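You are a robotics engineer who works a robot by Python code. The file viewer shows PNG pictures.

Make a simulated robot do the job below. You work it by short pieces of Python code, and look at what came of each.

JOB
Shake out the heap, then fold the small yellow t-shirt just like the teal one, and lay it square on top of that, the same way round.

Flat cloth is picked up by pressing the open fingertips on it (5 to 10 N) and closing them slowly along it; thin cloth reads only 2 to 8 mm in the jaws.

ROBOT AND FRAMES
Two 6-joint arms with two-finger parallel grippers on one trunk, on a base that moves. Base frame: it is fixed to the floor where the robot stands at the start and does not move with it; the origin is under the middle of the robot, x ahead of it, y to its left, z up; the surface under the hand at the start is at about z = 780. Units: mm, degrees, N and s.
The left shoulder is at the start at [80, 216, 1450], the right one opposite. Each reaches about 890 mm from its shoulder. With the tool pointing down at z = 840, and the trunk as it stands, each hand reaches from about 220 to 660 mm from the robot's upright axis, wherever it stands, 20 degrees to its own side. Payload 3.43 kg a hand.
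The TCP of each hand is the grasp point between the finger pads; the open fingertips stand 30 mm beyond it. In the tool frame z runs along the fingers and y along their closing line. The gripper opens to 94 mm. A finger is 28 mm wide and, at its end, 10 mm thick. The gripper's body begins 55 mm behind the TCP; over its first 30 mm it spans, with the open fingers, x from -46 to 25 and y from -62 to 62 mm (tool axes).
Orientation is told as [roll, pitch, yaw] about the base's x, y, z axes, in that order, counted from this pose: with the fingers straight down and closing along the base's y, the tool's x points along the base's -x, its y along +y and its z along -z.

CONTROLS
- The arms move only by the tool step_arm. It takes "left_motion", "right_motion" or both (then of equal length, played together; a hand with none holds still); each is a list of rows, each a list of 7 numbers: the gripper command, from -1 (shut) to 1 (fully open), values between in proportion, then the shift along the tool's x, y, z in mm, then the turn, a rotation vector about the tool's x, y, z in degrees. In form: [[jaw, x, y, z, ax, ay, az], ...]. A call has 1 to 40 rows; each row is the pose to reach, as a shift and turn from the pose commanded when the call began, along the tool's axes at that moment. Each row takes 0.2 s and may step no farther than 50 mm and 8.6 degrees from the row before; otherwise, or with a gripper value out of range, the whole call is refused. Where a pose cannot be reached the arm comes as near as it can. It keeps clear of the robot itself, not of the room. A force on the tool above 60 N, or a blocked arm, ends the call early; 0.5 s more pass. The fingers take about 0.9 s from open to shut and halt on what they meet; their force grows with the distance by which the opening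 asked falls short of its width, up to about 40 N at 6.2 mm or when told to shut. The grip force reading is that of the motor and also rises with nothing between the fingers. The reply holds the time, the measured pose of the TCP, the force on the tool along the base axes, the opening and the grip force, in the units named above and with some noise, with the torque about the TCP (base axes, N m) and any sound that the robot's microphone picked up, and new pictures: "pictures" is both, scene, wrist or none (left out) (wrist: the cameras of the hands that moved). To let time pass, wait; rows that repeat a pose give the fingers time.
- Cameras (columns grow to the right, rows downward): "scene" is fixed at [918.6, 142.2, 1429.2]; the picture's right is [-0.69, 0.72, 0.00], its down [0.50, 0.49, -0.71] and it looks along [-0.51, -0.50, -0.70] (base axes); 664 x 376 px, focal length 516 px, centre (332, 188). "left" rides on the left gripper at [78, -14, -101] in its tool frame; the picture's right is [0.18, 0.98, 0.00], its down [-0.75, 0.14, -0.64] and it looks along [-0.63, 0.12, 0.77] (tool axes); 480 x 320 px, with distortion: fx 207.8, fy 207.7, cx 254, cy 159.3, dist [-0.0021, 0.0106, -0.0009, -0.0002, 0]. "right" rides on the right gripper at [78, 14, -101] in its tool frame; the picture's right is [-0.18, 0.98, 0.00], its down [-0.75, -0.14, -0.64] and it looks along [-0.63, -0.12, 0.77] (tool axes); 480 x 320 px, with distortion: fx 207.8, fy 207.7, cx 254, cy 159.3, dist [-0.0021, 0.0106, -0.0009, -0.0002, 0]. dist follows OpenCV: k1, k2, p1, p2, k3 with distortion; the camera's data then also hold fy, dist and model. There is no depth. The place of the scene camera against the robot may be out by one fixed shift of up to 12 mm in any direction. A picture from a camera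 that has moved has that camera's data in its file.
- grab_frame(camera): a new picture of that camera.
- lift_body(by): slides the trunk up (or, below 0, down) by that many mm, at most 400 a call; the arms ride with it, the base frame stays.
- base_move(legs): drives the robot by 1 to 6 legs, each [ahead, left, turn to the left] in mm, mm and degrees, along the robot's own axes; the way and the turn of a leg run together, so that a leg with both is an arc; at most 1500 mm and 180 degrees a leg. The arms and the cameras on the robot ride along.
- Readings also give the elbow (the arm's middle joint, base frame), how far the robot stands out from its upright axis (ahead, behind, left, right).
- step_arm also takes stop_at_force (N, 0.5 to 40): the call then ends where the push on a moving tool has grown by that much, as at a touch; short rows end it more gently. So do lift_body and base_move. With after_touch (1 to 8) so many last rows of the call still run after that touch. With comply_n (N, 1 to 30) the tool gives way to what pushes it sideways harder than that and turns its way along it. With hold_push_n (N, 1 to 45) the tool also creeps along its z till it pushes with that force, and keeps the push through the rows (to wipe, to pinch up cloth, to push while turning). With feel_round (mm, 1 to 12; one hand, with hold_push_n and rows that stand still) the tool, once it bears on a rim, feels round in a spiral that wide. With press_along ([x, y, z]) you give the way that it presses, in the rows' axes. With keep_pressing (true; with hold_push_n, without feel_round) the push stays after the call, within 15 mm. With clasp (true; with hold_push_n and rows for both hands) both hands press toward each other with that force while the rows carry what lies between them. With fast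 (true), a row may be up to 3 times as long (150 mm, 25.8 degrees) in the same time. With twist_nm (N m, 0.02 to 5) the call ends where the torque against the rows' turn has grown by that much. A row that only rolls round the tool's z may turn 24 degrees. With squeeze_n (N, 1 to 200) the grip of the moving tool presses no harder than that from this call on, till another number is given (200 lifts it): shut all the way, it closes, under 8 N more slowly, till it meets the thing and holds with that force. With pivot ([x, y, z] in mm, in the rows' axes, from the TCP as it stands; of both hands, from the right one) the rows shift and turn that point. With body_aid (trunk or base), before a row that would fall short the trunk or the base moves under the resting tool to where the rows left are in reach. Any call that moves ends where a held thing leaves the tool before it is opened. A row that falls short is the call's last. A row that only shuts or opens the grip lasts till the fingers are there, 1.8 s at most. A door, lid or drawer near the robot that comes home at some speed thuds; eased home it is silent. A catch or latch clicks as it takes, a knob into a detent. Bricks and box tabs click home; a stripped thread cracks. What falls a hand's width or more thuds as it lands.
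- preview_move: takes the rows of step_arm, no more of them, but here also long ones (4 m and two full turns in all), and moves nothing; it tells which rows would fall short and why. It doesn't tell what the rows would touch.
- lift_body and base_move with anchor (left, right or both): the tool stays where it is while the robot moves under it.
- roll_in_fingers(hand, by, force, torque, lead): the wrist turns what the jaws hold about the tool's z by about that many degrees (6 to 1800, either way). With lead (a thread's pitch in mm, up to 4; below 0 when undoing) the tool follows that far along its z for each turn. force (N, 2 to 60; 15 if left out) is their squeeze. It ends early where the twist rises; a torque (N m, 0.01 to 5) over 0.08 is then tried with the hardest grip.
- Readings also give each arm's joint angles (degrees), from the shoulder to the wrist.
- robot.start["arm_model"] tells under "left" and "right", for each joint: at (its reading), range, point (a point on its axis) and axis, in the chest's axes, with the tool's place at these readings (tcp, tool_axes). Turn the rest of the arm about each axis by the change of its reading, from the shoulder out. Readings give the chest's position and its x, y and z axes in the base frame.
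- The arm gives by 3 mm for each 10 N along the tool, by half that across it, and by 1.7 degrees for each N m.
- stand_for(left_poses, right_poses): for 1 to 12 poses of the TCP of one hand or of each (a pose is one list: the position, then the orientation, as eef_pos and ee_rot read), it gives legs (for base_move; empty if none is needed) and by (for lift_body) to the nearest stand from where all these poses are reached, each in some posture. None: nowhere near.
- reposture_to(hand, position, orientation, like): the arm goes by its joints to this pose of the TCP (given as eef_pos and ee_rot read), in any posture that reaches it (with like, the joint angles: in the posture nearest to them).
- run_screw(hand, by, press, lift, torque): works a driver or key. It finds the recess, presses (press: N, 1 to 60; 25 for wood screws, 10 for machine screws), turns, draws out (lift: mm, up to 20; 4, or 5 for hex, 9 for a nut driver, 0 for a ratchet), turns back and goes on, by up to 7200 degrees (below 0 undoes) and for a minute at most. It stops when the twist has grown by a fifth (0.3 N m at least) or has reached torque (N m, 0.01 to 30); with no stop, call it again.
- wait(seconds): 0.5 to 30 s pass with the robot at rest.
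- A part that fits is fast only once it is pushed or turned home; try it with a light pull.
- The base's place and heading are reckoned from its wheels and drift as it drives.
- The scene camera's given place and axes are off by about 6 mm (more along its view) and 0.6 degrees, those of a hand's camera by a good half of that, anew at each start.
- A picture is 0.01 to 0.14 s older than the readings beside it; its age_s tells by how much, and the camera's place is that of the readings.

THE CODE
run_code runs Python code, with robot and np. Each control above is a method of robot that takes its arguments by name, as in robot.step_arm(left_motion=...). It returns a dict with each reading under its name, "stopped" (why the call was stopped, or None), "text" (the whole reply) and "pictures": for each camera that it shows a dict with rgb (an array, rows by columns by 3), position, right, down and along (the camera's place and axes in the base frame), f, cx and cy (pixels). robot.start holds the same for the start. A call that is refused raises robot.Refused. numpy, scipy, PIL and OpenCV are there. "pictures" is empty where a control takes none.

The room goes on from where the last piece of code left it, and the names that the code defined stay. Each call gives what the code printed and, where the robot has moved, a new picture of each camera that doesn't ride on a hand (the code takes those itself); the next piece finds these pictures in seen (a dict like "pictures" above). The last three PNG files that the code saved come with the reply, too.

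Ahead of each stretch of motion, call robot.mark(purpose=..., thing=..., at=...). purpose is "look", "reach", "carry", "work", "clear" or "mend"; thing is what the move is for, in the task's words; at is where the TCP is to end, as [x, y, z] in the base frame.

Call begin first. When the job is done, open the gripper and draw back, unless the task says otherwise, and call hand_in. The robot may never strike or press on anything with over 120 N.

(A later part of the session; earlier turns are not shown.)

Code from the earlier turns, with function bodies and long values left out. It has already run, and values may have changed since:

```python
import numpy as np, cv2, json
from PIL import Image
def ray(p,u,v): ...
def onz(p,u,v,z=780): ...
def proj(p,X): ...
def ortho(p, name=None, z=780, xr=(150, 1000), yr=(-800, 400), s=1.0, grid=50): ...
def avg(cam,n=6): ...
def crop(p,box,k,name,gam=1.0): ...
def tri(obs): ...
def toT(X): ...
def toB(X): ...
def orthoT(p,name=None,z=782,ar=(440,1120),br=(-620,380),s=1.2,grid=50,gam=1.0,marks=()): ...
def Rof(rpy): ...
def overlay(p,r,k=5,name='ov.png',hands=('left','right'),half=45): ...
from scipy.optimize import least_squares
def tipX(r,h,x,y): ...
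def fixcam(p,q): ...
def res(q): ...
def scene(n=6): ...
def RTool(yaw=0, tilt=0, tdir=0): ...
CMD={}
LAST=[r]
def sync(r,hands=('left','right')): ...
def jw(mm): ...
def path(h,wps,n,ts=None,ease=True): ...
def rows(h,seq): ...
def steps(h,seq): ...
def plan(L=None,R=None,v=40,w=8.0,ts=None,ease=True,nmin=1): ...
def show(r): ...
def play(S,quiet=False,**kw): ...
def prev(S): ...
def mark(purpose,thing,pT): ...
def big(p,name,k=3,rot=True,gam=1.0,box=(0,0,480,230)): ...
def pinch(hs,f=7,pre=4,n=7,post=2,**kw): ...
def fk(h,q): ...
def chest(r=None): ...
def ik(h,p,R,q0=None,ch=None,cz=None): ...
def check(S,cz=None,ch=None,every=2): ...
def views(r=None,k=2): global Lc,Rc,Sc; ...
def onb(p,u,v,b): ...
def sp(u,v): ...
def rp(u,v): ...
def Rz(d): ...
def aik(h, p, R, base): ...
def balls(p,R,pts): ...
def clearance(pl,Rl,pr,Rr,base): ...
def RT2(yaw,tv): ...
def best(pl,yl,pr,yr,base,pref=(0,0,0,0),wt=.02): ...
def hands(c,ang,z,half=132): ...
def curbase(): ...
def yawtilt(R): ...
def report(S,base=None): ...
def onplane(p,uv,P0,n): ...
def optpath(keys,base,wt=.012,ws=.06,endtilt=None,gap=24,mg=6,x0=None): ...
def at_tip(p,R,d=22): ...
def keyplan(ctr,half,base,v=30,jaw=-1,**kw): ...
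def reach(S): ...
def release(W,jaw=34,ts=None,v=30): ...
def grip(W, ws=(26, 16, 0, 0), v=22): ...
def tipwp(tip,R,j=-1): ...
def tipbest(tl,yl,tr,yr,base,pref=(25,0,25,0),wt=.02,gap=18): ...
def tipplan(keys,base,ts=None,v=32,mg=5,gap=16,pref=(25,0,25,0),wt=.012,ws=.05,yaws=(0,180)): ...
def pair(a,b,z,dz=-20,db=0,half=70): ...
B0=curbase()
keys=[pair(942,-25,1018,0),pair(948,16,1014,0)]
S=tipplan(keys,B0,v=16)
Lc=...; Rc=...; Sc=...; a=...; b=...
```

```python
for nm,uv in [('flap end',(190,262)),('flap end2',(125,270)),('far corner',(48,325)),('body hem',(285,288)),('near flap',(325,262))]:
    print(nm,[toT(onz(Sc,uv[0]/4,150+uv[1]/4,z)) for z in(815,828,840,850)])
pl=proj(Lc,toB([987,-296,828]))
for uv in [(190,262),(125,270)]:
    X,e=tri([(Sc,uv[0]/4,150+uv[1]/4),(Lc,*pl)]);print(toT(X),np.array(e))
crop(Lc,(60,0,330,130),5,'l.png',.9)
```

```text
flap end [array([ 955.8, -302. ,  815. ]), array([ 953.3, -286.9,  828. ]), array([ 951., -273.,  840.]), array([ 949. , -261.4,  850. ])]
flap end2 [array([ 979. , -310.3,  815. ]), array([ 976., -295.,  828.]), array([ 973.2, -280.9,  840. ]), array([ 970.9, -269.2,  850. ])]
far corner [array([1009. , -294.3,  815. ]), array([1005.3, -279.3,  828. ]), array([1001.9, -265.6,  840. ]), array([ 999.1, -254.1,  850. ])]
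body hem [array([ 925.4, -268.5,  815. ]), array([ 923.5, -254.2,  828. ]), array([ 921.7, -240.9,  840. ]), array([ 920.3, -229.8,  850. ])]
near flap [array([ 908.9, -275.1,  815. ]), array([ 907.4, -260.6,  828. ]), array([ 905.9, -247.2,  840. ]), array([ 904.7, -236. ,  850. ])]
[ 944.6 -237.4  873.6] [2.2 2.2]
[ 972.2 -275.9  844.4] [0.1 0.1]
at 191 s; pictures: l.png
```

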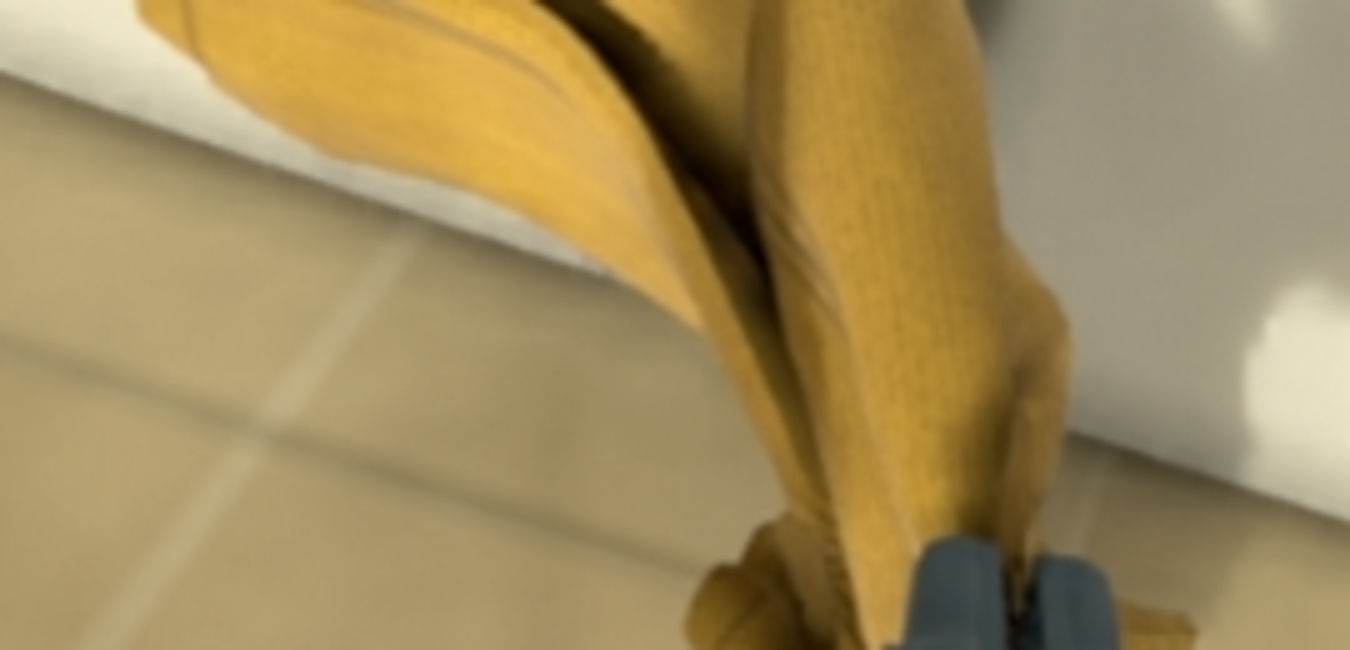

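```python
keys=[pair(947,40,1012,0),pair(942,-20,1022,0),pair(938,-82,1026,0),pair(932,-146,1008,0),pair(926,-205,962,0),pair(926,-238,912,0)]
def tipplan2(keys,prefs,base,ts=None,v=24,mg=5,gap=15,wt=.03,ws=.04,yaws=(0,178)):
    x0=np.concatenate([yawtilt(CMD['left'][1])[1],yawtilt(CMD['right'][1])[1]]);prefs=np.array(prefs,float)
    def poses(k,x):
        Rl=RT2(yaws[0],x[:2]);Rr=RT2(yaws[1],x[2:]);return np.array(k[0])-30*Rl[:,2],Rl,np.array(k[1])-30*Rr[:,2],Rr
    def f(X):
        o=[];prev=x0
        for k,x,pf in zip(keys,X.reshape(-1,4),prefs):
            pl,Rl,pr,Rr=poses(k,x);ml,mr,g,col=clearance(pl,Rl,pr,Rr,base);wall=(pr+Rr@[82,0,-108])[0]+26
            o+=[max(0,mg-ml),max(0,mg-mr),.4*max(0,gap-g),.4*max(0,5-col),.4*max(0,wall-1068)]+list(wt*(x-pf))+list(ws*(x-prev));prev=x
        return np.array(o)
    X=least_squares(f,prefs.ravel()+.01,bounds=(-62,62),max_nfev=30,diff_step=1e-2,x_scale=10).x.reshape(-1,4);print(X)
    Q=[poses(k,x) for k,x in zip(keys,X)]
    S=plan(L=[(q[0],q[1],-1) for q in Q],R=[(q[2],q[3],-1) for q in Q],ts=ts if ts is not None else np.arange(1,len(keys)+1),v=v,w=8.4)
    print('wall',max((p+R@[82,0,-108])[0]+26 for p,R,_ in S['right']))
    return S
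prefs=[(27,-12,23,12),(26,-12,23,15),(26,-10,23,20),(26,-6,23,27),(27,-2,23,33),(28,2,23,38)]
S=tipplan2(keys,prefs,B0,ts=np.cumsum([.7,1,1,1,1,1]),v=24)
report(S);check(S,every=4)
ok=reach(S)
```

```text
[[ 27.2 -11.4  22.6  13.9]
 [ 26.7 -10.4  22.7  17.2]
 [ 26.6  -8.5  22.7  21.8]
 [ 26.8  -5.7  22.5  27.4]
 [ 27.3  -3.   22.   33. ]
 [ 27.7  -0.5  22.2  37.6]]
wall 1067.821490923178
mL [13 13 13 13 12 12 12 11 11 12 12 13 14 15 17 19 22 24 26 28 30 31 33]
mR [23 24 25 25 25 23 21 19 18 17 17 16 16 17 17 18 20 21 22 23 25 26 26]
gap [28 31 33 34 33 30 26 24 22 21 19 19 18 17 16 15 15 15 15 14 14 15 15]
col [108 111 112 112 110 106 100  95  90  85  79  73  66  59  53  46  40  36
  33  31  29  28  27]
left err [0 0 0 0 0 0 0] 
  min [ -52.7   34.7    0.    63.8  -15.1 -103.5    7.1] max [-20.3  41.8   0.   95.8  10.2 -82.4  33.9]
right err [ 0  0  0  0  0 13 20] 
  min [ -10.8   27.9    0.    66.2    0.1  -98.6 -172. ] max [  23.7   50.7    0.    89.4   36.6  -89.  -149. ]
arm gap [138 143 136 133 129 120 115]
23 right hand would fall short: row 20, 21, 22, 23 (row 20: joint 6 at its end (1 is at the shoulder); short by 13.0 mm and 1.0 degrees; another posture of the arm reaches the last pose; with body_aid the robot looks for a place from which the rows are in reach)
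at 191 s; pictures: scene
```

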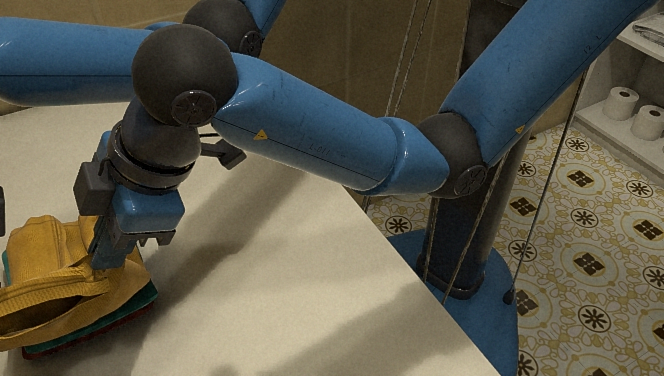

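```python
prefs=[(27,-12,23,12),(26,-12,23,15),(26,-12,23,18),(26,-10,23,22),(27,-8,23,26),(27,-7,23,28)]
S=tipplan2(keys,prefs,B0,ts=np.cumsum([.7,1,1,1,1,1]),v=24,yaws=(0,174))
report(S);check(S,every=4)
if reach(S):
    mark("work","fold the top half of the yellow t-shirt over",S['left'][-1][0])
    r=play(S)
    Sc=scene(8);Lc=avg('left',6);Rc=avg('right',6)
    crop(Sc,(0,150,220,376),4,'s.png',.65);crop(Lc,(120,0,480,210),3,'l.png',.9);crop(Rc,(60,0,420,210),3,'r.png',.55)
    print(toT(Lc['position']),toT(Rc['position']))
```

```text
[[ 27.2 -11.9  22.6  13.5]
 [ 26.6 -11.6  22.6  16. ]
 [ 26.4 -11.2  22.5  19.1]
 [ 26.5 -10.4  22.   22.8]
 [ 26.9  -9.8  21.6  26.8]
 [ 26.8  -9.1  21.7  28.6]]
wall 1067.892406514695
mL [13 13 13 13 12 12 12 12 12 12 12 13 15 16 18 21 23 26 28 30 32 33 35]
mR [23 24 25 25 24 23 20 19 18 16 15 15 15 15 15 16 17 19 20 21 22 23 24]
gap [28 31 33 34 33 30 26 23 21 20 18 17 16 15 15 15 15 15 14 14 14 14 15]
col [109 111 112 113 111 107 101  96  92  87  82  76  69  63  57  50  45  41
  38  36  35  33  32]
left err [0 0 0 0 0 0 0] 
  min [ -49.7   34.7    0.    69.1   -6.3 -103.1    7.2] max [-20.   38.8   0.   95.7  10.6 -80.4  31.5]
right err [0 0 0 0 0 0 0] 
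  min [ -11.    28.9    0.    66.2    0.1 -100.3 -172. ] max [  21.7   50.7    0.    89.8   29.4  -90.5 -145. ]
arm gap [138 143 136 131 129 126 125]
23 every row is in reach
left T [ 842.9 -234.   937.8] cmd [ 842.6 -233.4  938.4] F [-0.6 -1.4 -1. ] w 3.3 g 39.9 q [-49.8  39.    0.   68.8  -6.2 -80.3  31.5]
right T [ 984.6 -251.3  936.1] cmd [ 985.4 -252.   936.3] F [-0.5 -0.9  0.1] w 4.0 g 40.2 q [  21.7   28.5    0.    84.1   29.1  -90.4 -172. ]
t 195.8 stopped None chest 1315.3
[ 727.9 -234.5  995.2] [1019.6 -324.3 1036.2]
at 200 s; pictures: scene, s.png, l.png, r.png
```

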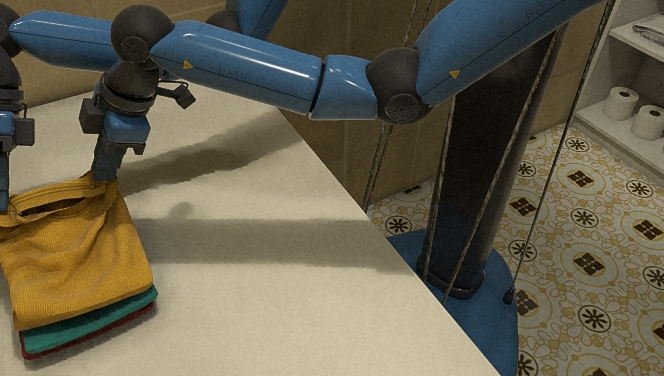

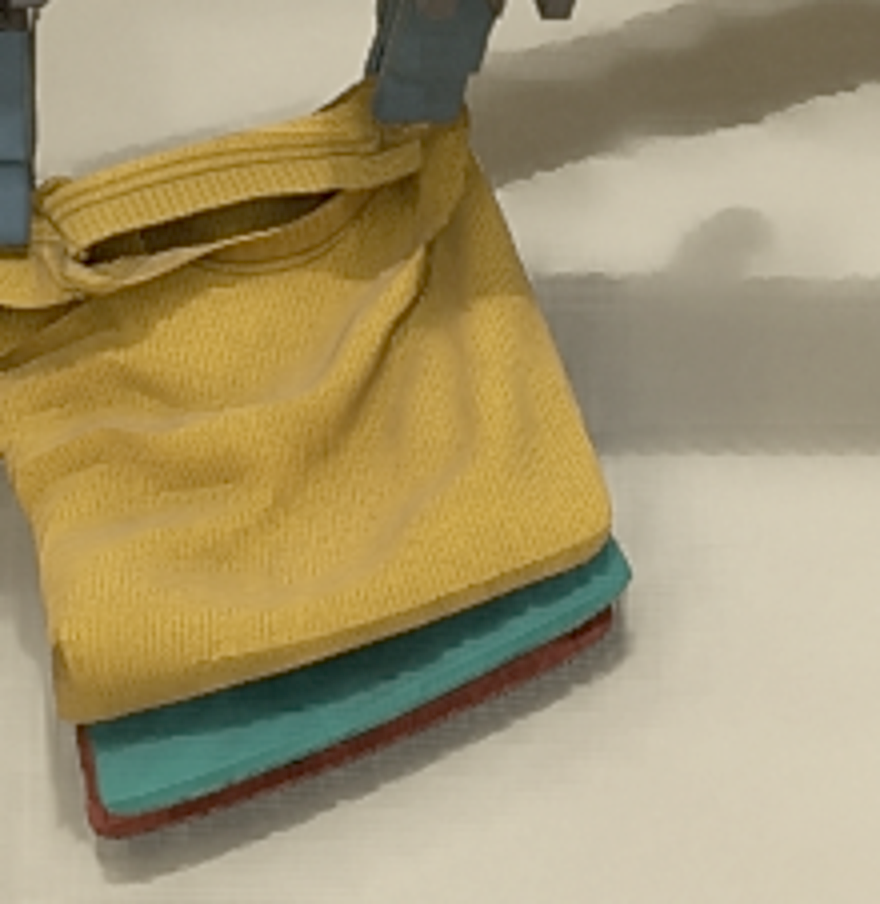

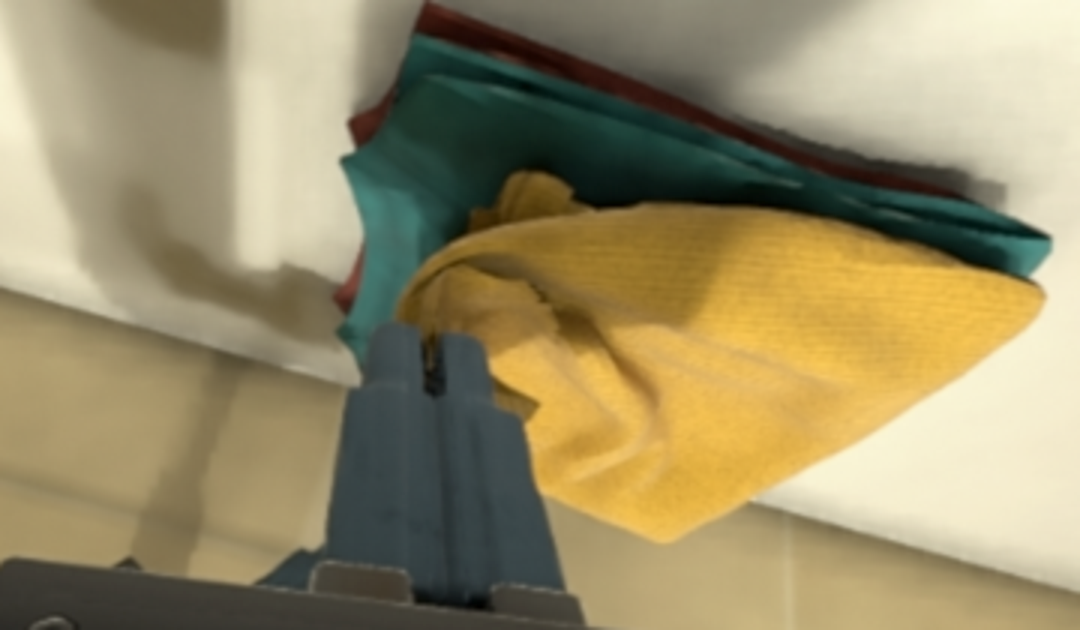

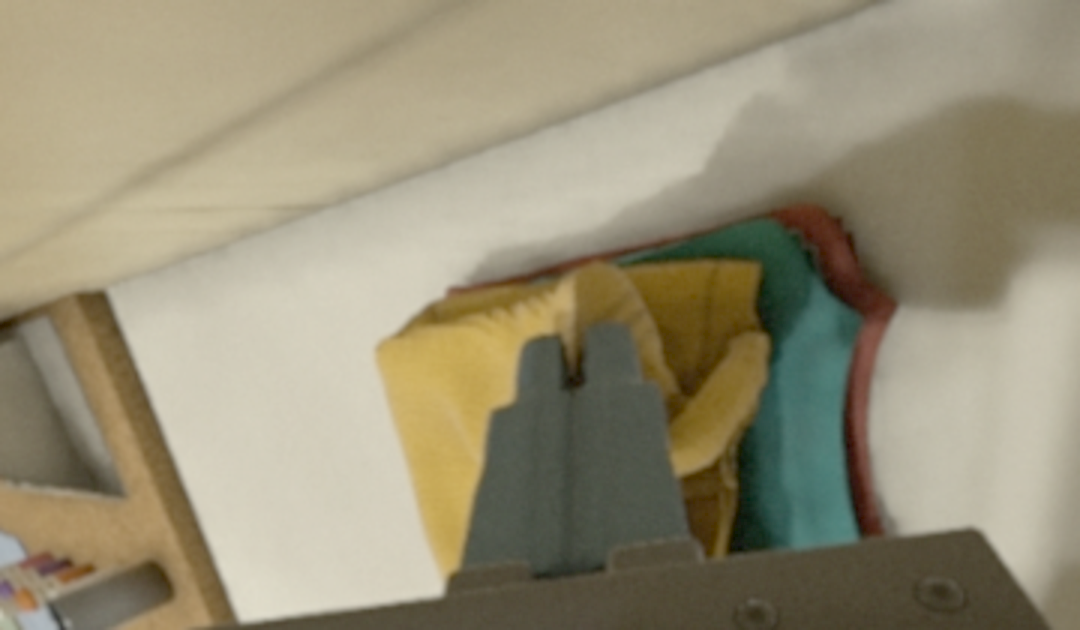

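```python
X,e=tri([(Sc,610/4,150+528/4),(Lc,120+1045/3,295/3)]);print('near fold',toT(X),np.array(e))
X,e=tri([(Sc,55/4,150+660/4),(Rc,60+378/3,350/3),(Lc,120+665/3,540/3)]);print('far fold',toT(X),np.array(e))
for nm,uv in [('hem far',(760,265)),('cuff',(765,340)),('cuff2',(755,400)),('cuff3',(690,475))]:
    print(nm,[toT(onz(Rc,60+uv[0]/3,uv[1]/3,z)) for z in(835,855,875,895)])
print('near hem',[toT(onz(Lc,120+510/3,180/3,z)) for z in(815,830)])
Rc=avg('right',10);crop(Rc,(225,60,375,200),7,'r.png',.5)
Sc=scene(10);crop(Sc,(0,160,140,260),8,'s.png',.65)
```

```text
near fold [844.7 -72.4 837.9] [0.8 0.8]
far fold [1006.5  -92.4  861.3] [3.3 4.6 2.3]
hem far [array([1011.5, -255.7,  835. ]), array([1012.3, -262.6,  855. ]), array([1013.1, -269.4,  875. ]), array([1013.9, -276.2,  895. ])]
cuff [array([ 988.2, -255.4,  835. ]), array([ 991.4, -262.2,  855. ]), array([ 994.5, -269.1,  875. ]), array([ 997.6, -275.9,  895. ])]
cuff2 [array([ 968.5, -250.3,  835. ]), array([ 973.5, -257.7,  855. ]), array([ 978.6, -265. ,  875. ]), array([ 983.7, -272.4,  895. ])]
cuff3 [array([ 940.3, -222.7,  835. ]), array([ 948.2, -232.8,  855. ]), array([ 956.1, -242.9,  875. ]), array([ 964., -253.,  895.])]
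near hem [array([ 872.6, -221.2,  815. ]), array([ 860.5, -222.3,  830. ])]
at 207 s; pictures: r.png, s.png
```

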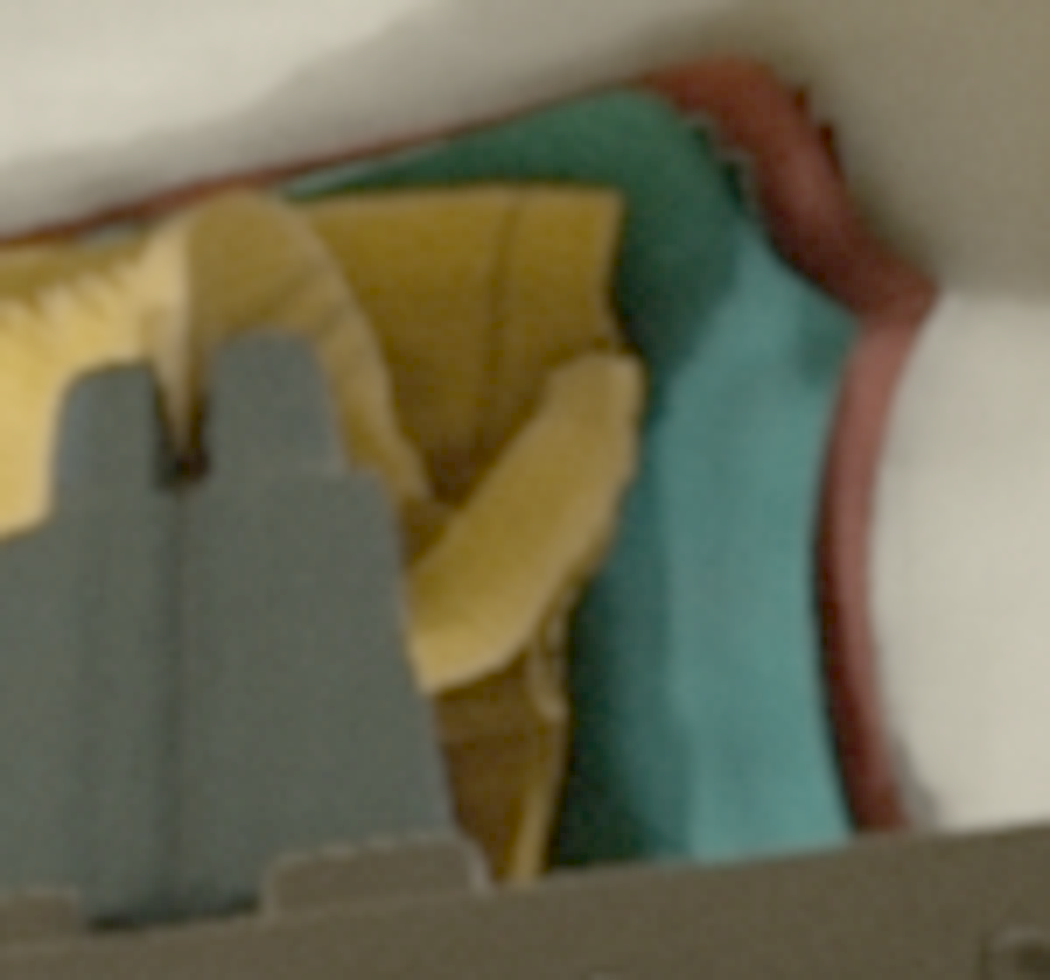

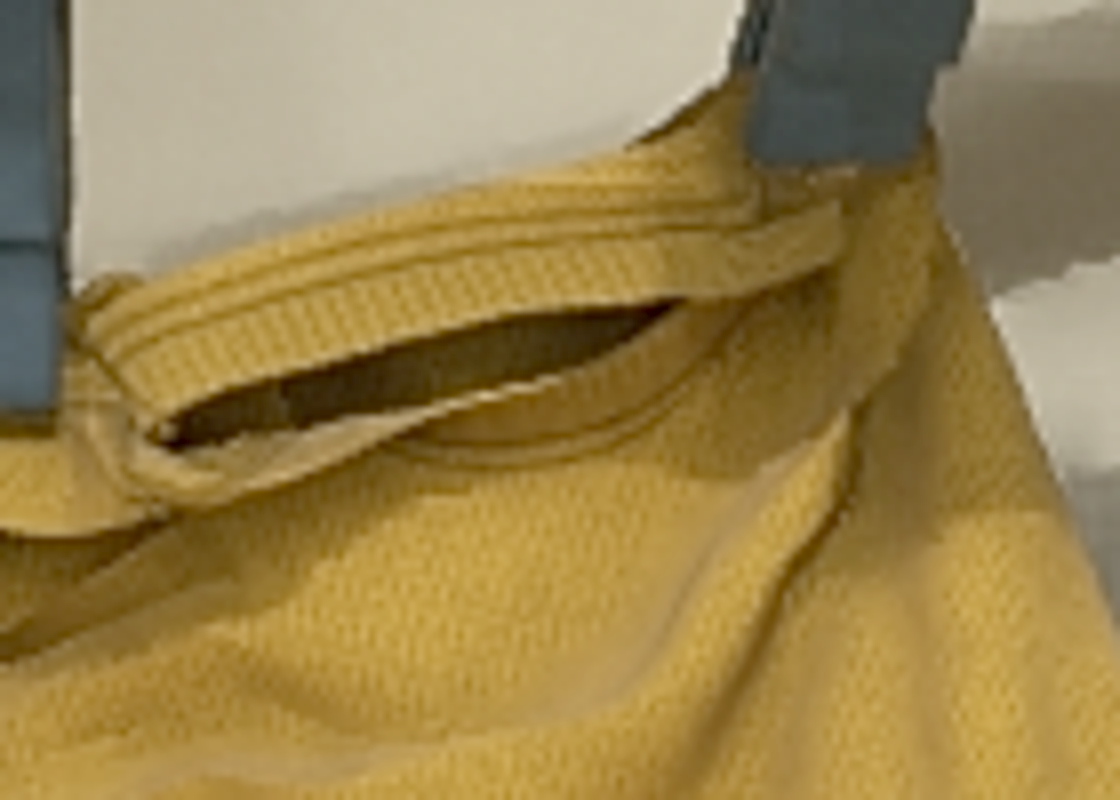

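```python
keys=[([862,-252,884],[1003,-253,890]),([868,-256,845],[1009,-251,852])]
S=tipplan2(keys,[(27,-6,22,28),(27,-4,23,28)],B0,ts=[1,2],v=11,yaws=(0,169))
report(S);check(S,every=3)
if reach(S):
    mark("carry","yellow t-shirt",S['left'][-1][0])
    r=play(S)
    Sc=scene(8);Lc=avg('left',6);Rc=avg('right',6)
    crop(Sc,(0,150,220,376),4,'s.png',.65);crop(Lc,(120,0,480,210),3,'l.png',.9);crop(Rc,(60,0,420,210),3,'r.png',.55)
```

```text
[[26.9 -7.2 22.  28.3]
 [26.9 -6.1 22.4 28.2]]
wall 1060.604824120237
mL [35 36 38 39 37 34 31 29 27]
mR [25 25 26 27 28 30 31 33 34]
gap [15 15 15 16 16 17 17 18 17]
col [32 32 31 31 31 32 32 33 33]
left err [0 0 0 0] 
  min [-51.5  39.2   0.   48.6 -10.5 -79.6  31.9] max [-50.   43.6   0.   67.8  -6.7 -66.5  35.9]
right err [0 0 1 4] 
  min [  22.1   28.8    0.    72.9   29.1  -90.3 -172. ] max [  23.2   29.2    0.    82.8   29.7  -81.  -170.7]
arm gap [124 120 113 109]
9 right hand would fall short: row 9 (row 9: joint 6 at its end (1 is at the shoulder); short by 8.0 mm and 0.0 degrees; another posture of the arm reaches the last pose; with body_aid the robot looks for a place from which the rows are in reach)
at 211 s; pictures: scene
```

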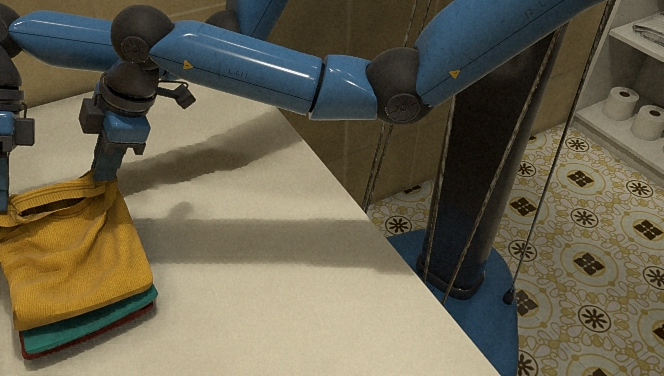

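```python
S=tipplan2(keys,[(27,-8,22,26),(27,-8,23,24)],B0,ts=[1,2],v=11,yaws=(0,167))
report(S);check(S,every=3)
if reach(S):
    mark("carry","yellow t-shirt",S['left'][-1][0])
    r=play(S)
    Sc=scene(8);Lc=avg('left',6);Rc=avg('right',6)
    crop(Sc,(0,150,220,376),4,'s.png',.65);crop(Lc,(120,0,480,210),3,'l.png',.9);crop(Rc,(60,0,420,210),3,'r.png',.55)
```

```text
[[26.9 -8.5 22.  27. ]
 [26.9 -8.4 22.4 25.9]]
wall 1059.8337910229186
mL [35 37 38 40 38 35 33 30 29]
mR [25 25 26 27 28 30 31 33 34]
gap [15 15 15 16 16 17 18 19 19]
col [32 32 32 32 32 32 33 33 34]
left err [0 0 0 0] 
  min [-50.8  39.2   0.   50.7  -8.1 -79.6  31.8] max [-49.9  42.3   0.   67.9  -6.5 -66.   34.7]
right err [0 0 0 0] 
  min [  22.    28.8    0.    73.2   27.2  -90.4 -171.4] max [  22.7   29.1    0.    82.9   29.3  -81.2 -168.6]
arm gap [125 120 115 114]
9 every row is in reach
left T [ 854.1 -251.4  870.8] cmd [ 854.5 -251.8  871.4] F [ 0.4 -1.3 -0.1] w 3.4 g 40.9 q [-50.8  42.2   0.   50.9  -7.7 -65.8  34.3]
right T [ 997.5 -262.7  876.9] cmd [ 998.  -263.8  876.8] F [-1.1 -1.9  0.7] w 4.0 g 39.2 q [  22.    28.6    0.    73.8   27.   -81.1 -170.8]
t 216.7 stopped None chest 1315.3
at 220 s; pictures: scene, s.png, l.png, r.png
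```

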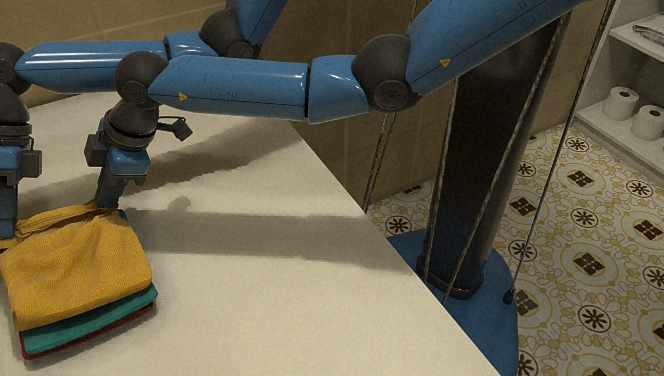

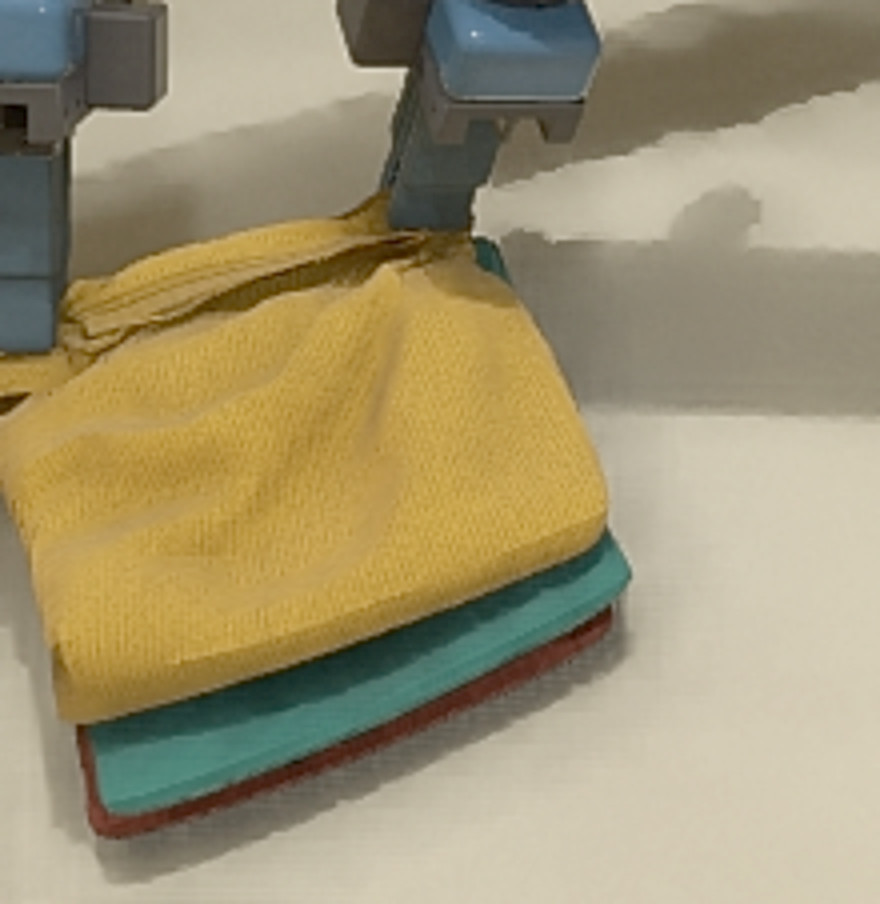

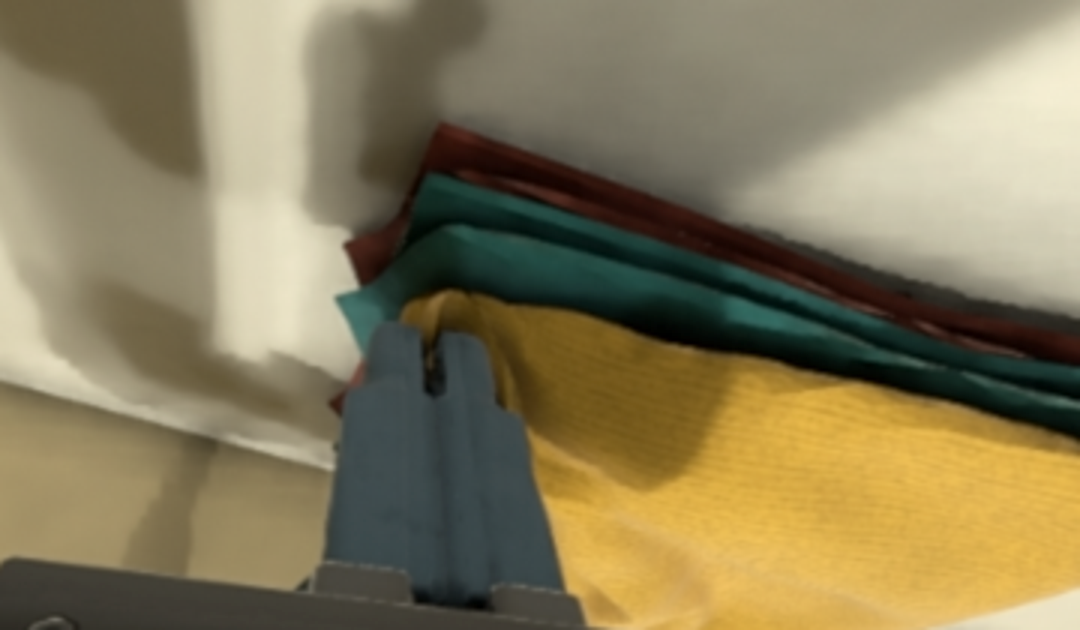

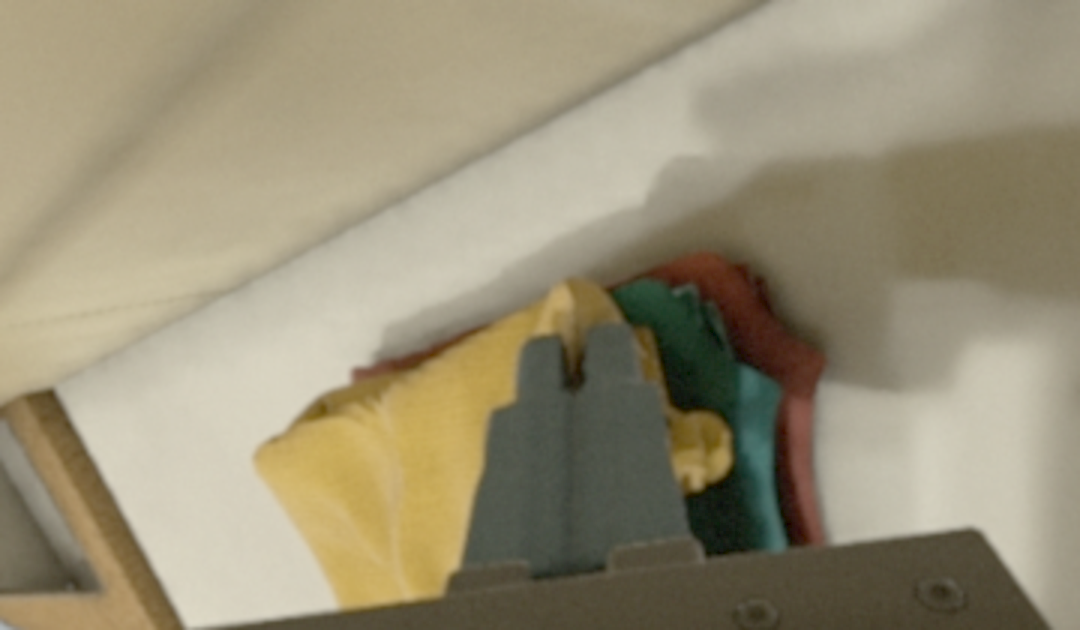

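```python
pL,RL,_=CMD['left'];pR,RR,_=CMD['right']
RR2=RT2(160,(23,24));RR3=RT2(150,(24,16))
first={'left':[(pL+[0,-5,1],RL,jw(22)),(pL+[0,-11,2],RL,jw(24)),(pL+[0,-13,3],RL,jw(24))],
       'right':[(pR+[0,-5,2],RT2(165,(22.4,25.5)),jw(22)),(pR+[0,-11,4],RT2(163,(22.6,25)),jw(24)),(pR+[0,-13,5],RT2(162,(22.8,24.5)),jw(24))]}
save={h:list(CMD[h]) for h in CMD}
for h in first: CMD[h]=list(first[h][-1])
T=plan(L=[(pL+[0,-34,12],RL,jw(24)),(pL+[-15,-30,60],RT2(0,(26,-10)),jw(50)),([810,-200,985],RT2(0,(20,-12)),1)],
       R=[(pR+[0,-36,12],RR2,jw(24)),(pR+[-5,-55,60],RR3,jw(50)),([965,-345,985],RT2(125,(20,8)),1)],ts=[1,2,3.4],v=24,w=8.4)
CMD.update(save)
S={h:first[h]+T[h] for h in T}
report(S);check(S,every=3)
if reach(S):
    mark("clear","yellow t-shirt",[810,-200,985])
    r=play(S)
    Sc=scene(10);Lc=avg('left',8);Rc=avg('right',8)
    crop(Sc,(0,170,190,376),5,'s.png',.65);crop(Lc,(100,0,460,210),3,'l.png',.9);crop(Rc,(60,0,420,210),3,'r.png',.55)
    print(toT(Lc['position']),toT(Rc['position']))
```

```text
mL [28 26 26 24 22 21 21 26 32 38 34 29 25 21 18]
mR [33 33 33 33 32 32 31 29 26 23 20 17 14 11  9]
gap [17 14 13 10  7  6  7  8  2 -3  0 12 29 48 63]
col [34 33 33 33 33 33 32 31 29 27 28 31 34 37 40]
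left err [0 0 0 0 0 0] 
  min [-53.5  36.5   0.   43.2  -9.6 -96.7  28.9] max [-46.3  47.5   0.   83.5   0.9 -64.   38. ]
right err [0 0 0 0 0 0] 
  min [  22.4   28.9    0.    73.5   10.6 -105.6 -168.8] max [  25.3   31.1    0.    93.7   27.   -81.6 -127.5]
arm gap [111 104 101 101 145 178]
15 every row is in reach
left T [ 809.8 -199.6  984.7] cmd [ 810. -200.  985.] F [ 0.5 -1.5 -2.5] w 94.0 g 0.0 q [-46.3  36.5   0.   83.5   1.  -96.8  29. ]
right T [ 964.2 -344.2  985.5] cmd [ 965. -345.  985.] F [-0.7 -0.7 -1.9] w 94.0 g 0.0 q [  24.8   30.8    0.    94.4   10.6 -105.5 -127.6]
t 225.1 stopped None chest 1315.3
[ 702.7 -195.4 1054.6] [ 960.9 -429.5 1082.1]
at 225 s; pictures: scene, s.png, l.png, r.png
```

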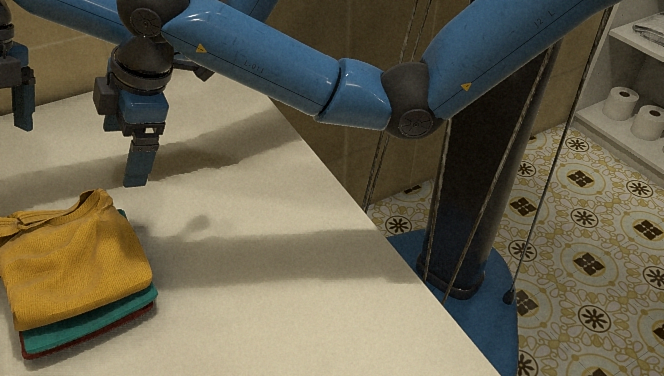

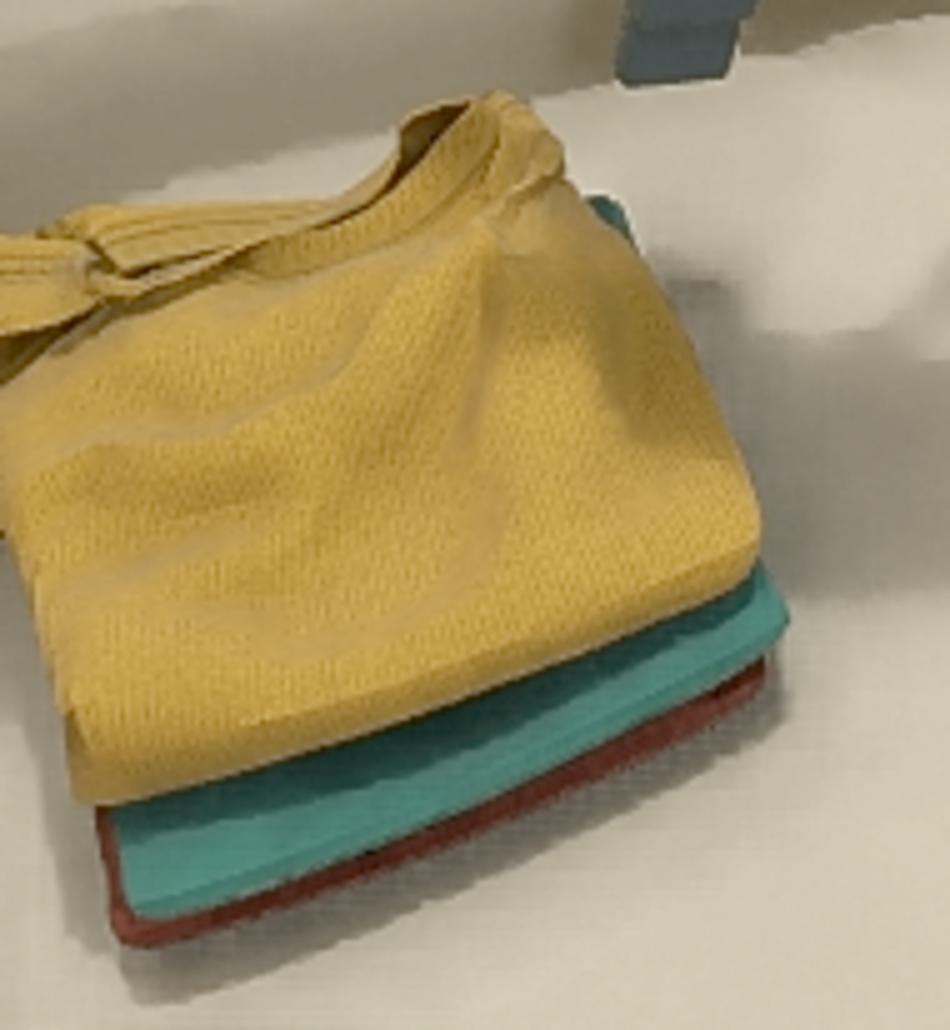

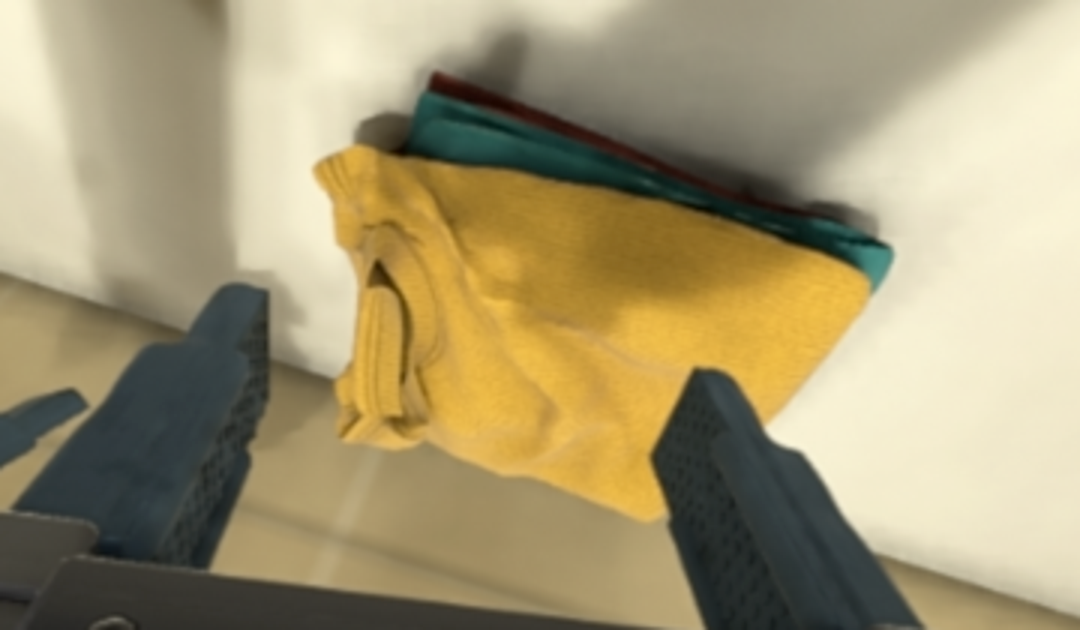

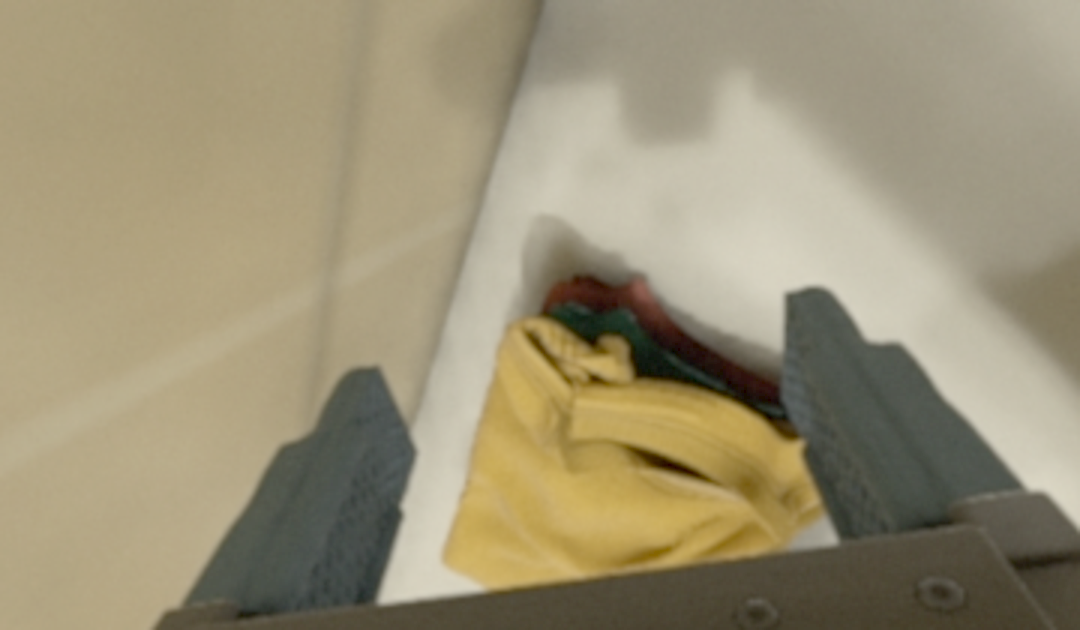

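```python
def s_(u,v): return (Sc,u/5-.4,170+v/5-.4)
def l_(u,v): return (Lc,100+u/3-.33,v/3-.33)
def r_(u,v): return (Rc,60+u/3-.33,v/3-.33)
for nm,obs in [('near shoulder',[s_(562,165),l_(358,147)]),('near collar tip',[s_(490,93),l_(316,168)]),('near fold',[s_(760,535),l_(868,282)]),
               ('far fold',[s_(72,720),l_(652,520),r_(445,555)]),('far shoulder',[l_(342,437),r_(515,325)]),('far neck tip',[s_(125,275),l_(400,413),r_(572,437)]),('sleeve bit',[l_(337,385),r_(615,338)])]:
    X,e=tri(obs);print(nm,toT(X),np.array(e))
ims=[orthoT(p,None,z=850,ar=(800,1080),br=(-340,-20),s=1.6,grid=20,gam=g) for p,g in((Sc,.7),(Lc,1),(Rc,.6))]
Image.fromarray(np.hstack(ims)).save('o2.png')
crop(Lc,(185,35,275,165),9,'l.png',1.1);crop(Rc,(200,80,350,200),7,'r.png',.8)
```

```text
near shoulder [ 861.3 -280.7  817.3] [3. 3.]
near collar tip [ 869.5 -296.8  835.8] [3.3 3.3]
near fold [842.9 -79.6 840.3] [1.3 1.3]
far fold [1008.9  -92.4  858.8] [2.  3.  2.6]
far shoulder [1019.8 -276.7  862.3] [1.6 1.6]
far neck tip [ 976.3 -242.3  864. ] [1.5 1.7 1.3]
sleeve bit [ 983.6 -285.6  849.4] [2.6 2.6]
at 225 s; pictures: o2.png, l.png, r.png
```

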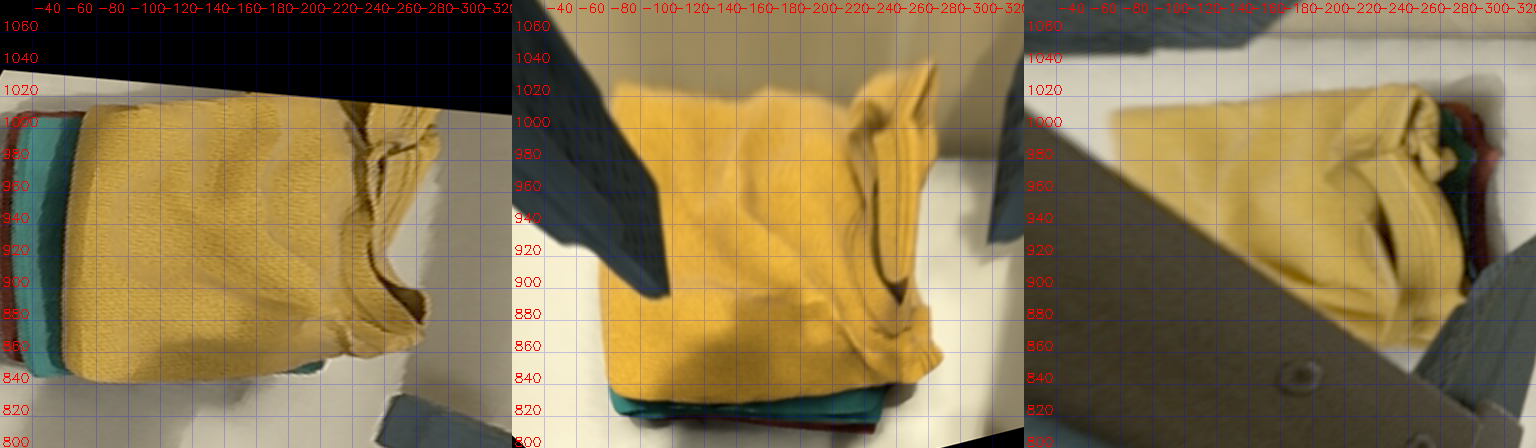

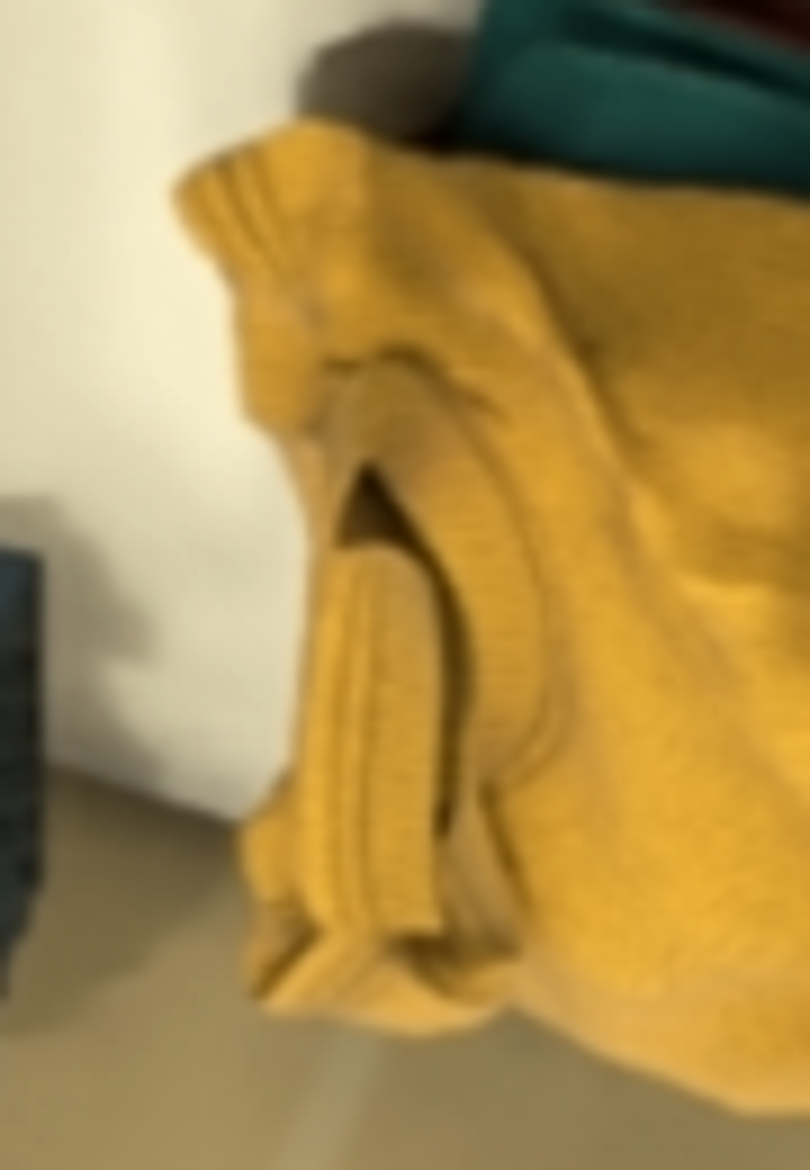

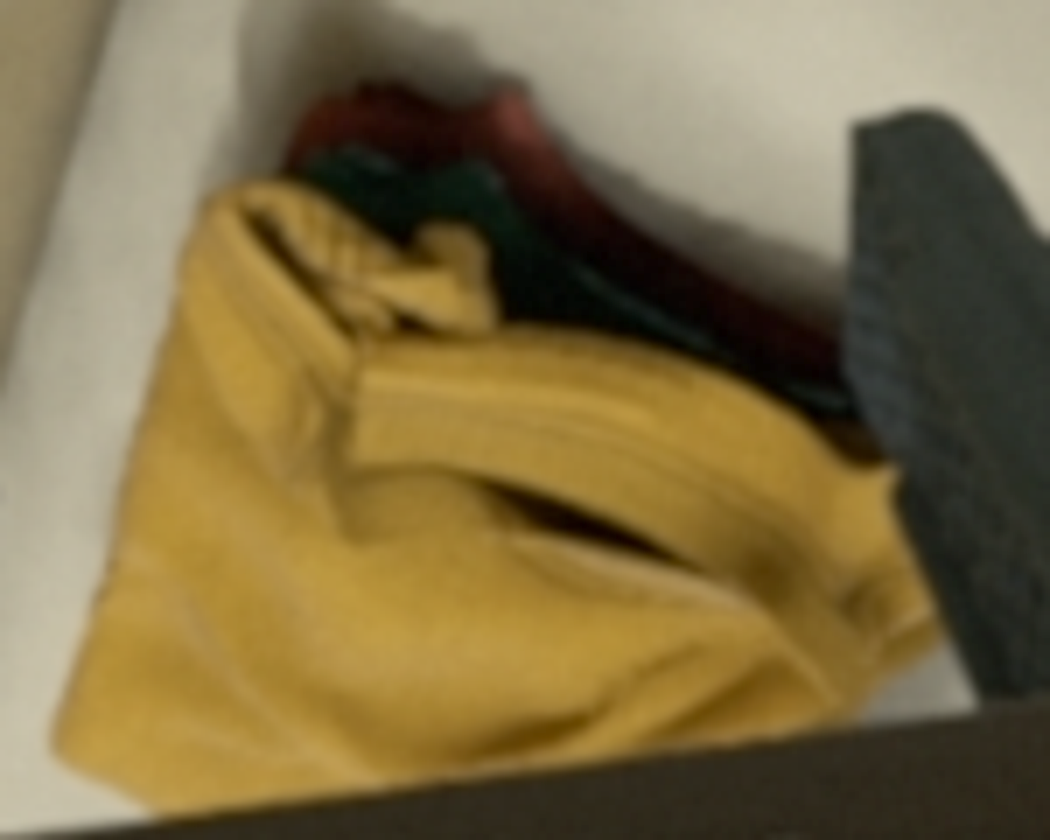

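```python
La,Ra,Sa=Lc,Rc,Sc
Rb=RT2(97,(12,-8))
S=plan(L=[([770,-110,990],RT2(-5,(20,-8)),1),([735,-30,985],RT2(-12,(20,-6)),1)],
       R=[([962,-300,975],RT2(112,(17,2)),jw(50)),tipwp([960,-226,893],Rb,jw(14))],ts=[.5,1],v=30,w=8.4)
report(S)
if reach(S):
    mark("reach","collar of the yellow t-shirt",S['right'][-1][0])
    r=play(S)
    Sc=scene(8);Lc=avg('left',6);Rc=avg('right',8)
    crop(Rc,(130,0,400,200),4,'r.png',.7);crop(Sc,(0,150,170,300),6,'s.png',.65)
    orthoT(Rc,'o2.png',z=862,ar=(850,1050),br=(-320,-150),s=4,grid=10,gam=.7)
    print(toT(Rc['position']))
```

```text
mL [16 13 10  8  6  4  3  3]
mR [ 9  9  8  8  8  9 10 11]
gap [ 70  77  85  93  97  99 100  99]
col [40 40 41 42 44 46 47 48]
8 every row is in reach
left T [734.3 -29.9 984.7] cmd [735. -30. 985.] F [ 0.6 -0.5 -1.4] w 94.0 g 0.1 q [ -33.1   19.3    0.   113.9    0.6 -112.4    3.9]
right T [ 953.4 -220.3  921.7] cmd [ 953.8 -221.9  922.1] F [-1.  -2.3  0.1] w 14.5 g 0.0 q [   4.5   31.2    0.    82.8  -11.3 -103.5  -87.5]
t 227.1 stopped None chest 1315.3
[ 925.2 -283.4 1030.8]
at 227 s; pictures: scene, r.png, s.png, o2.png
```

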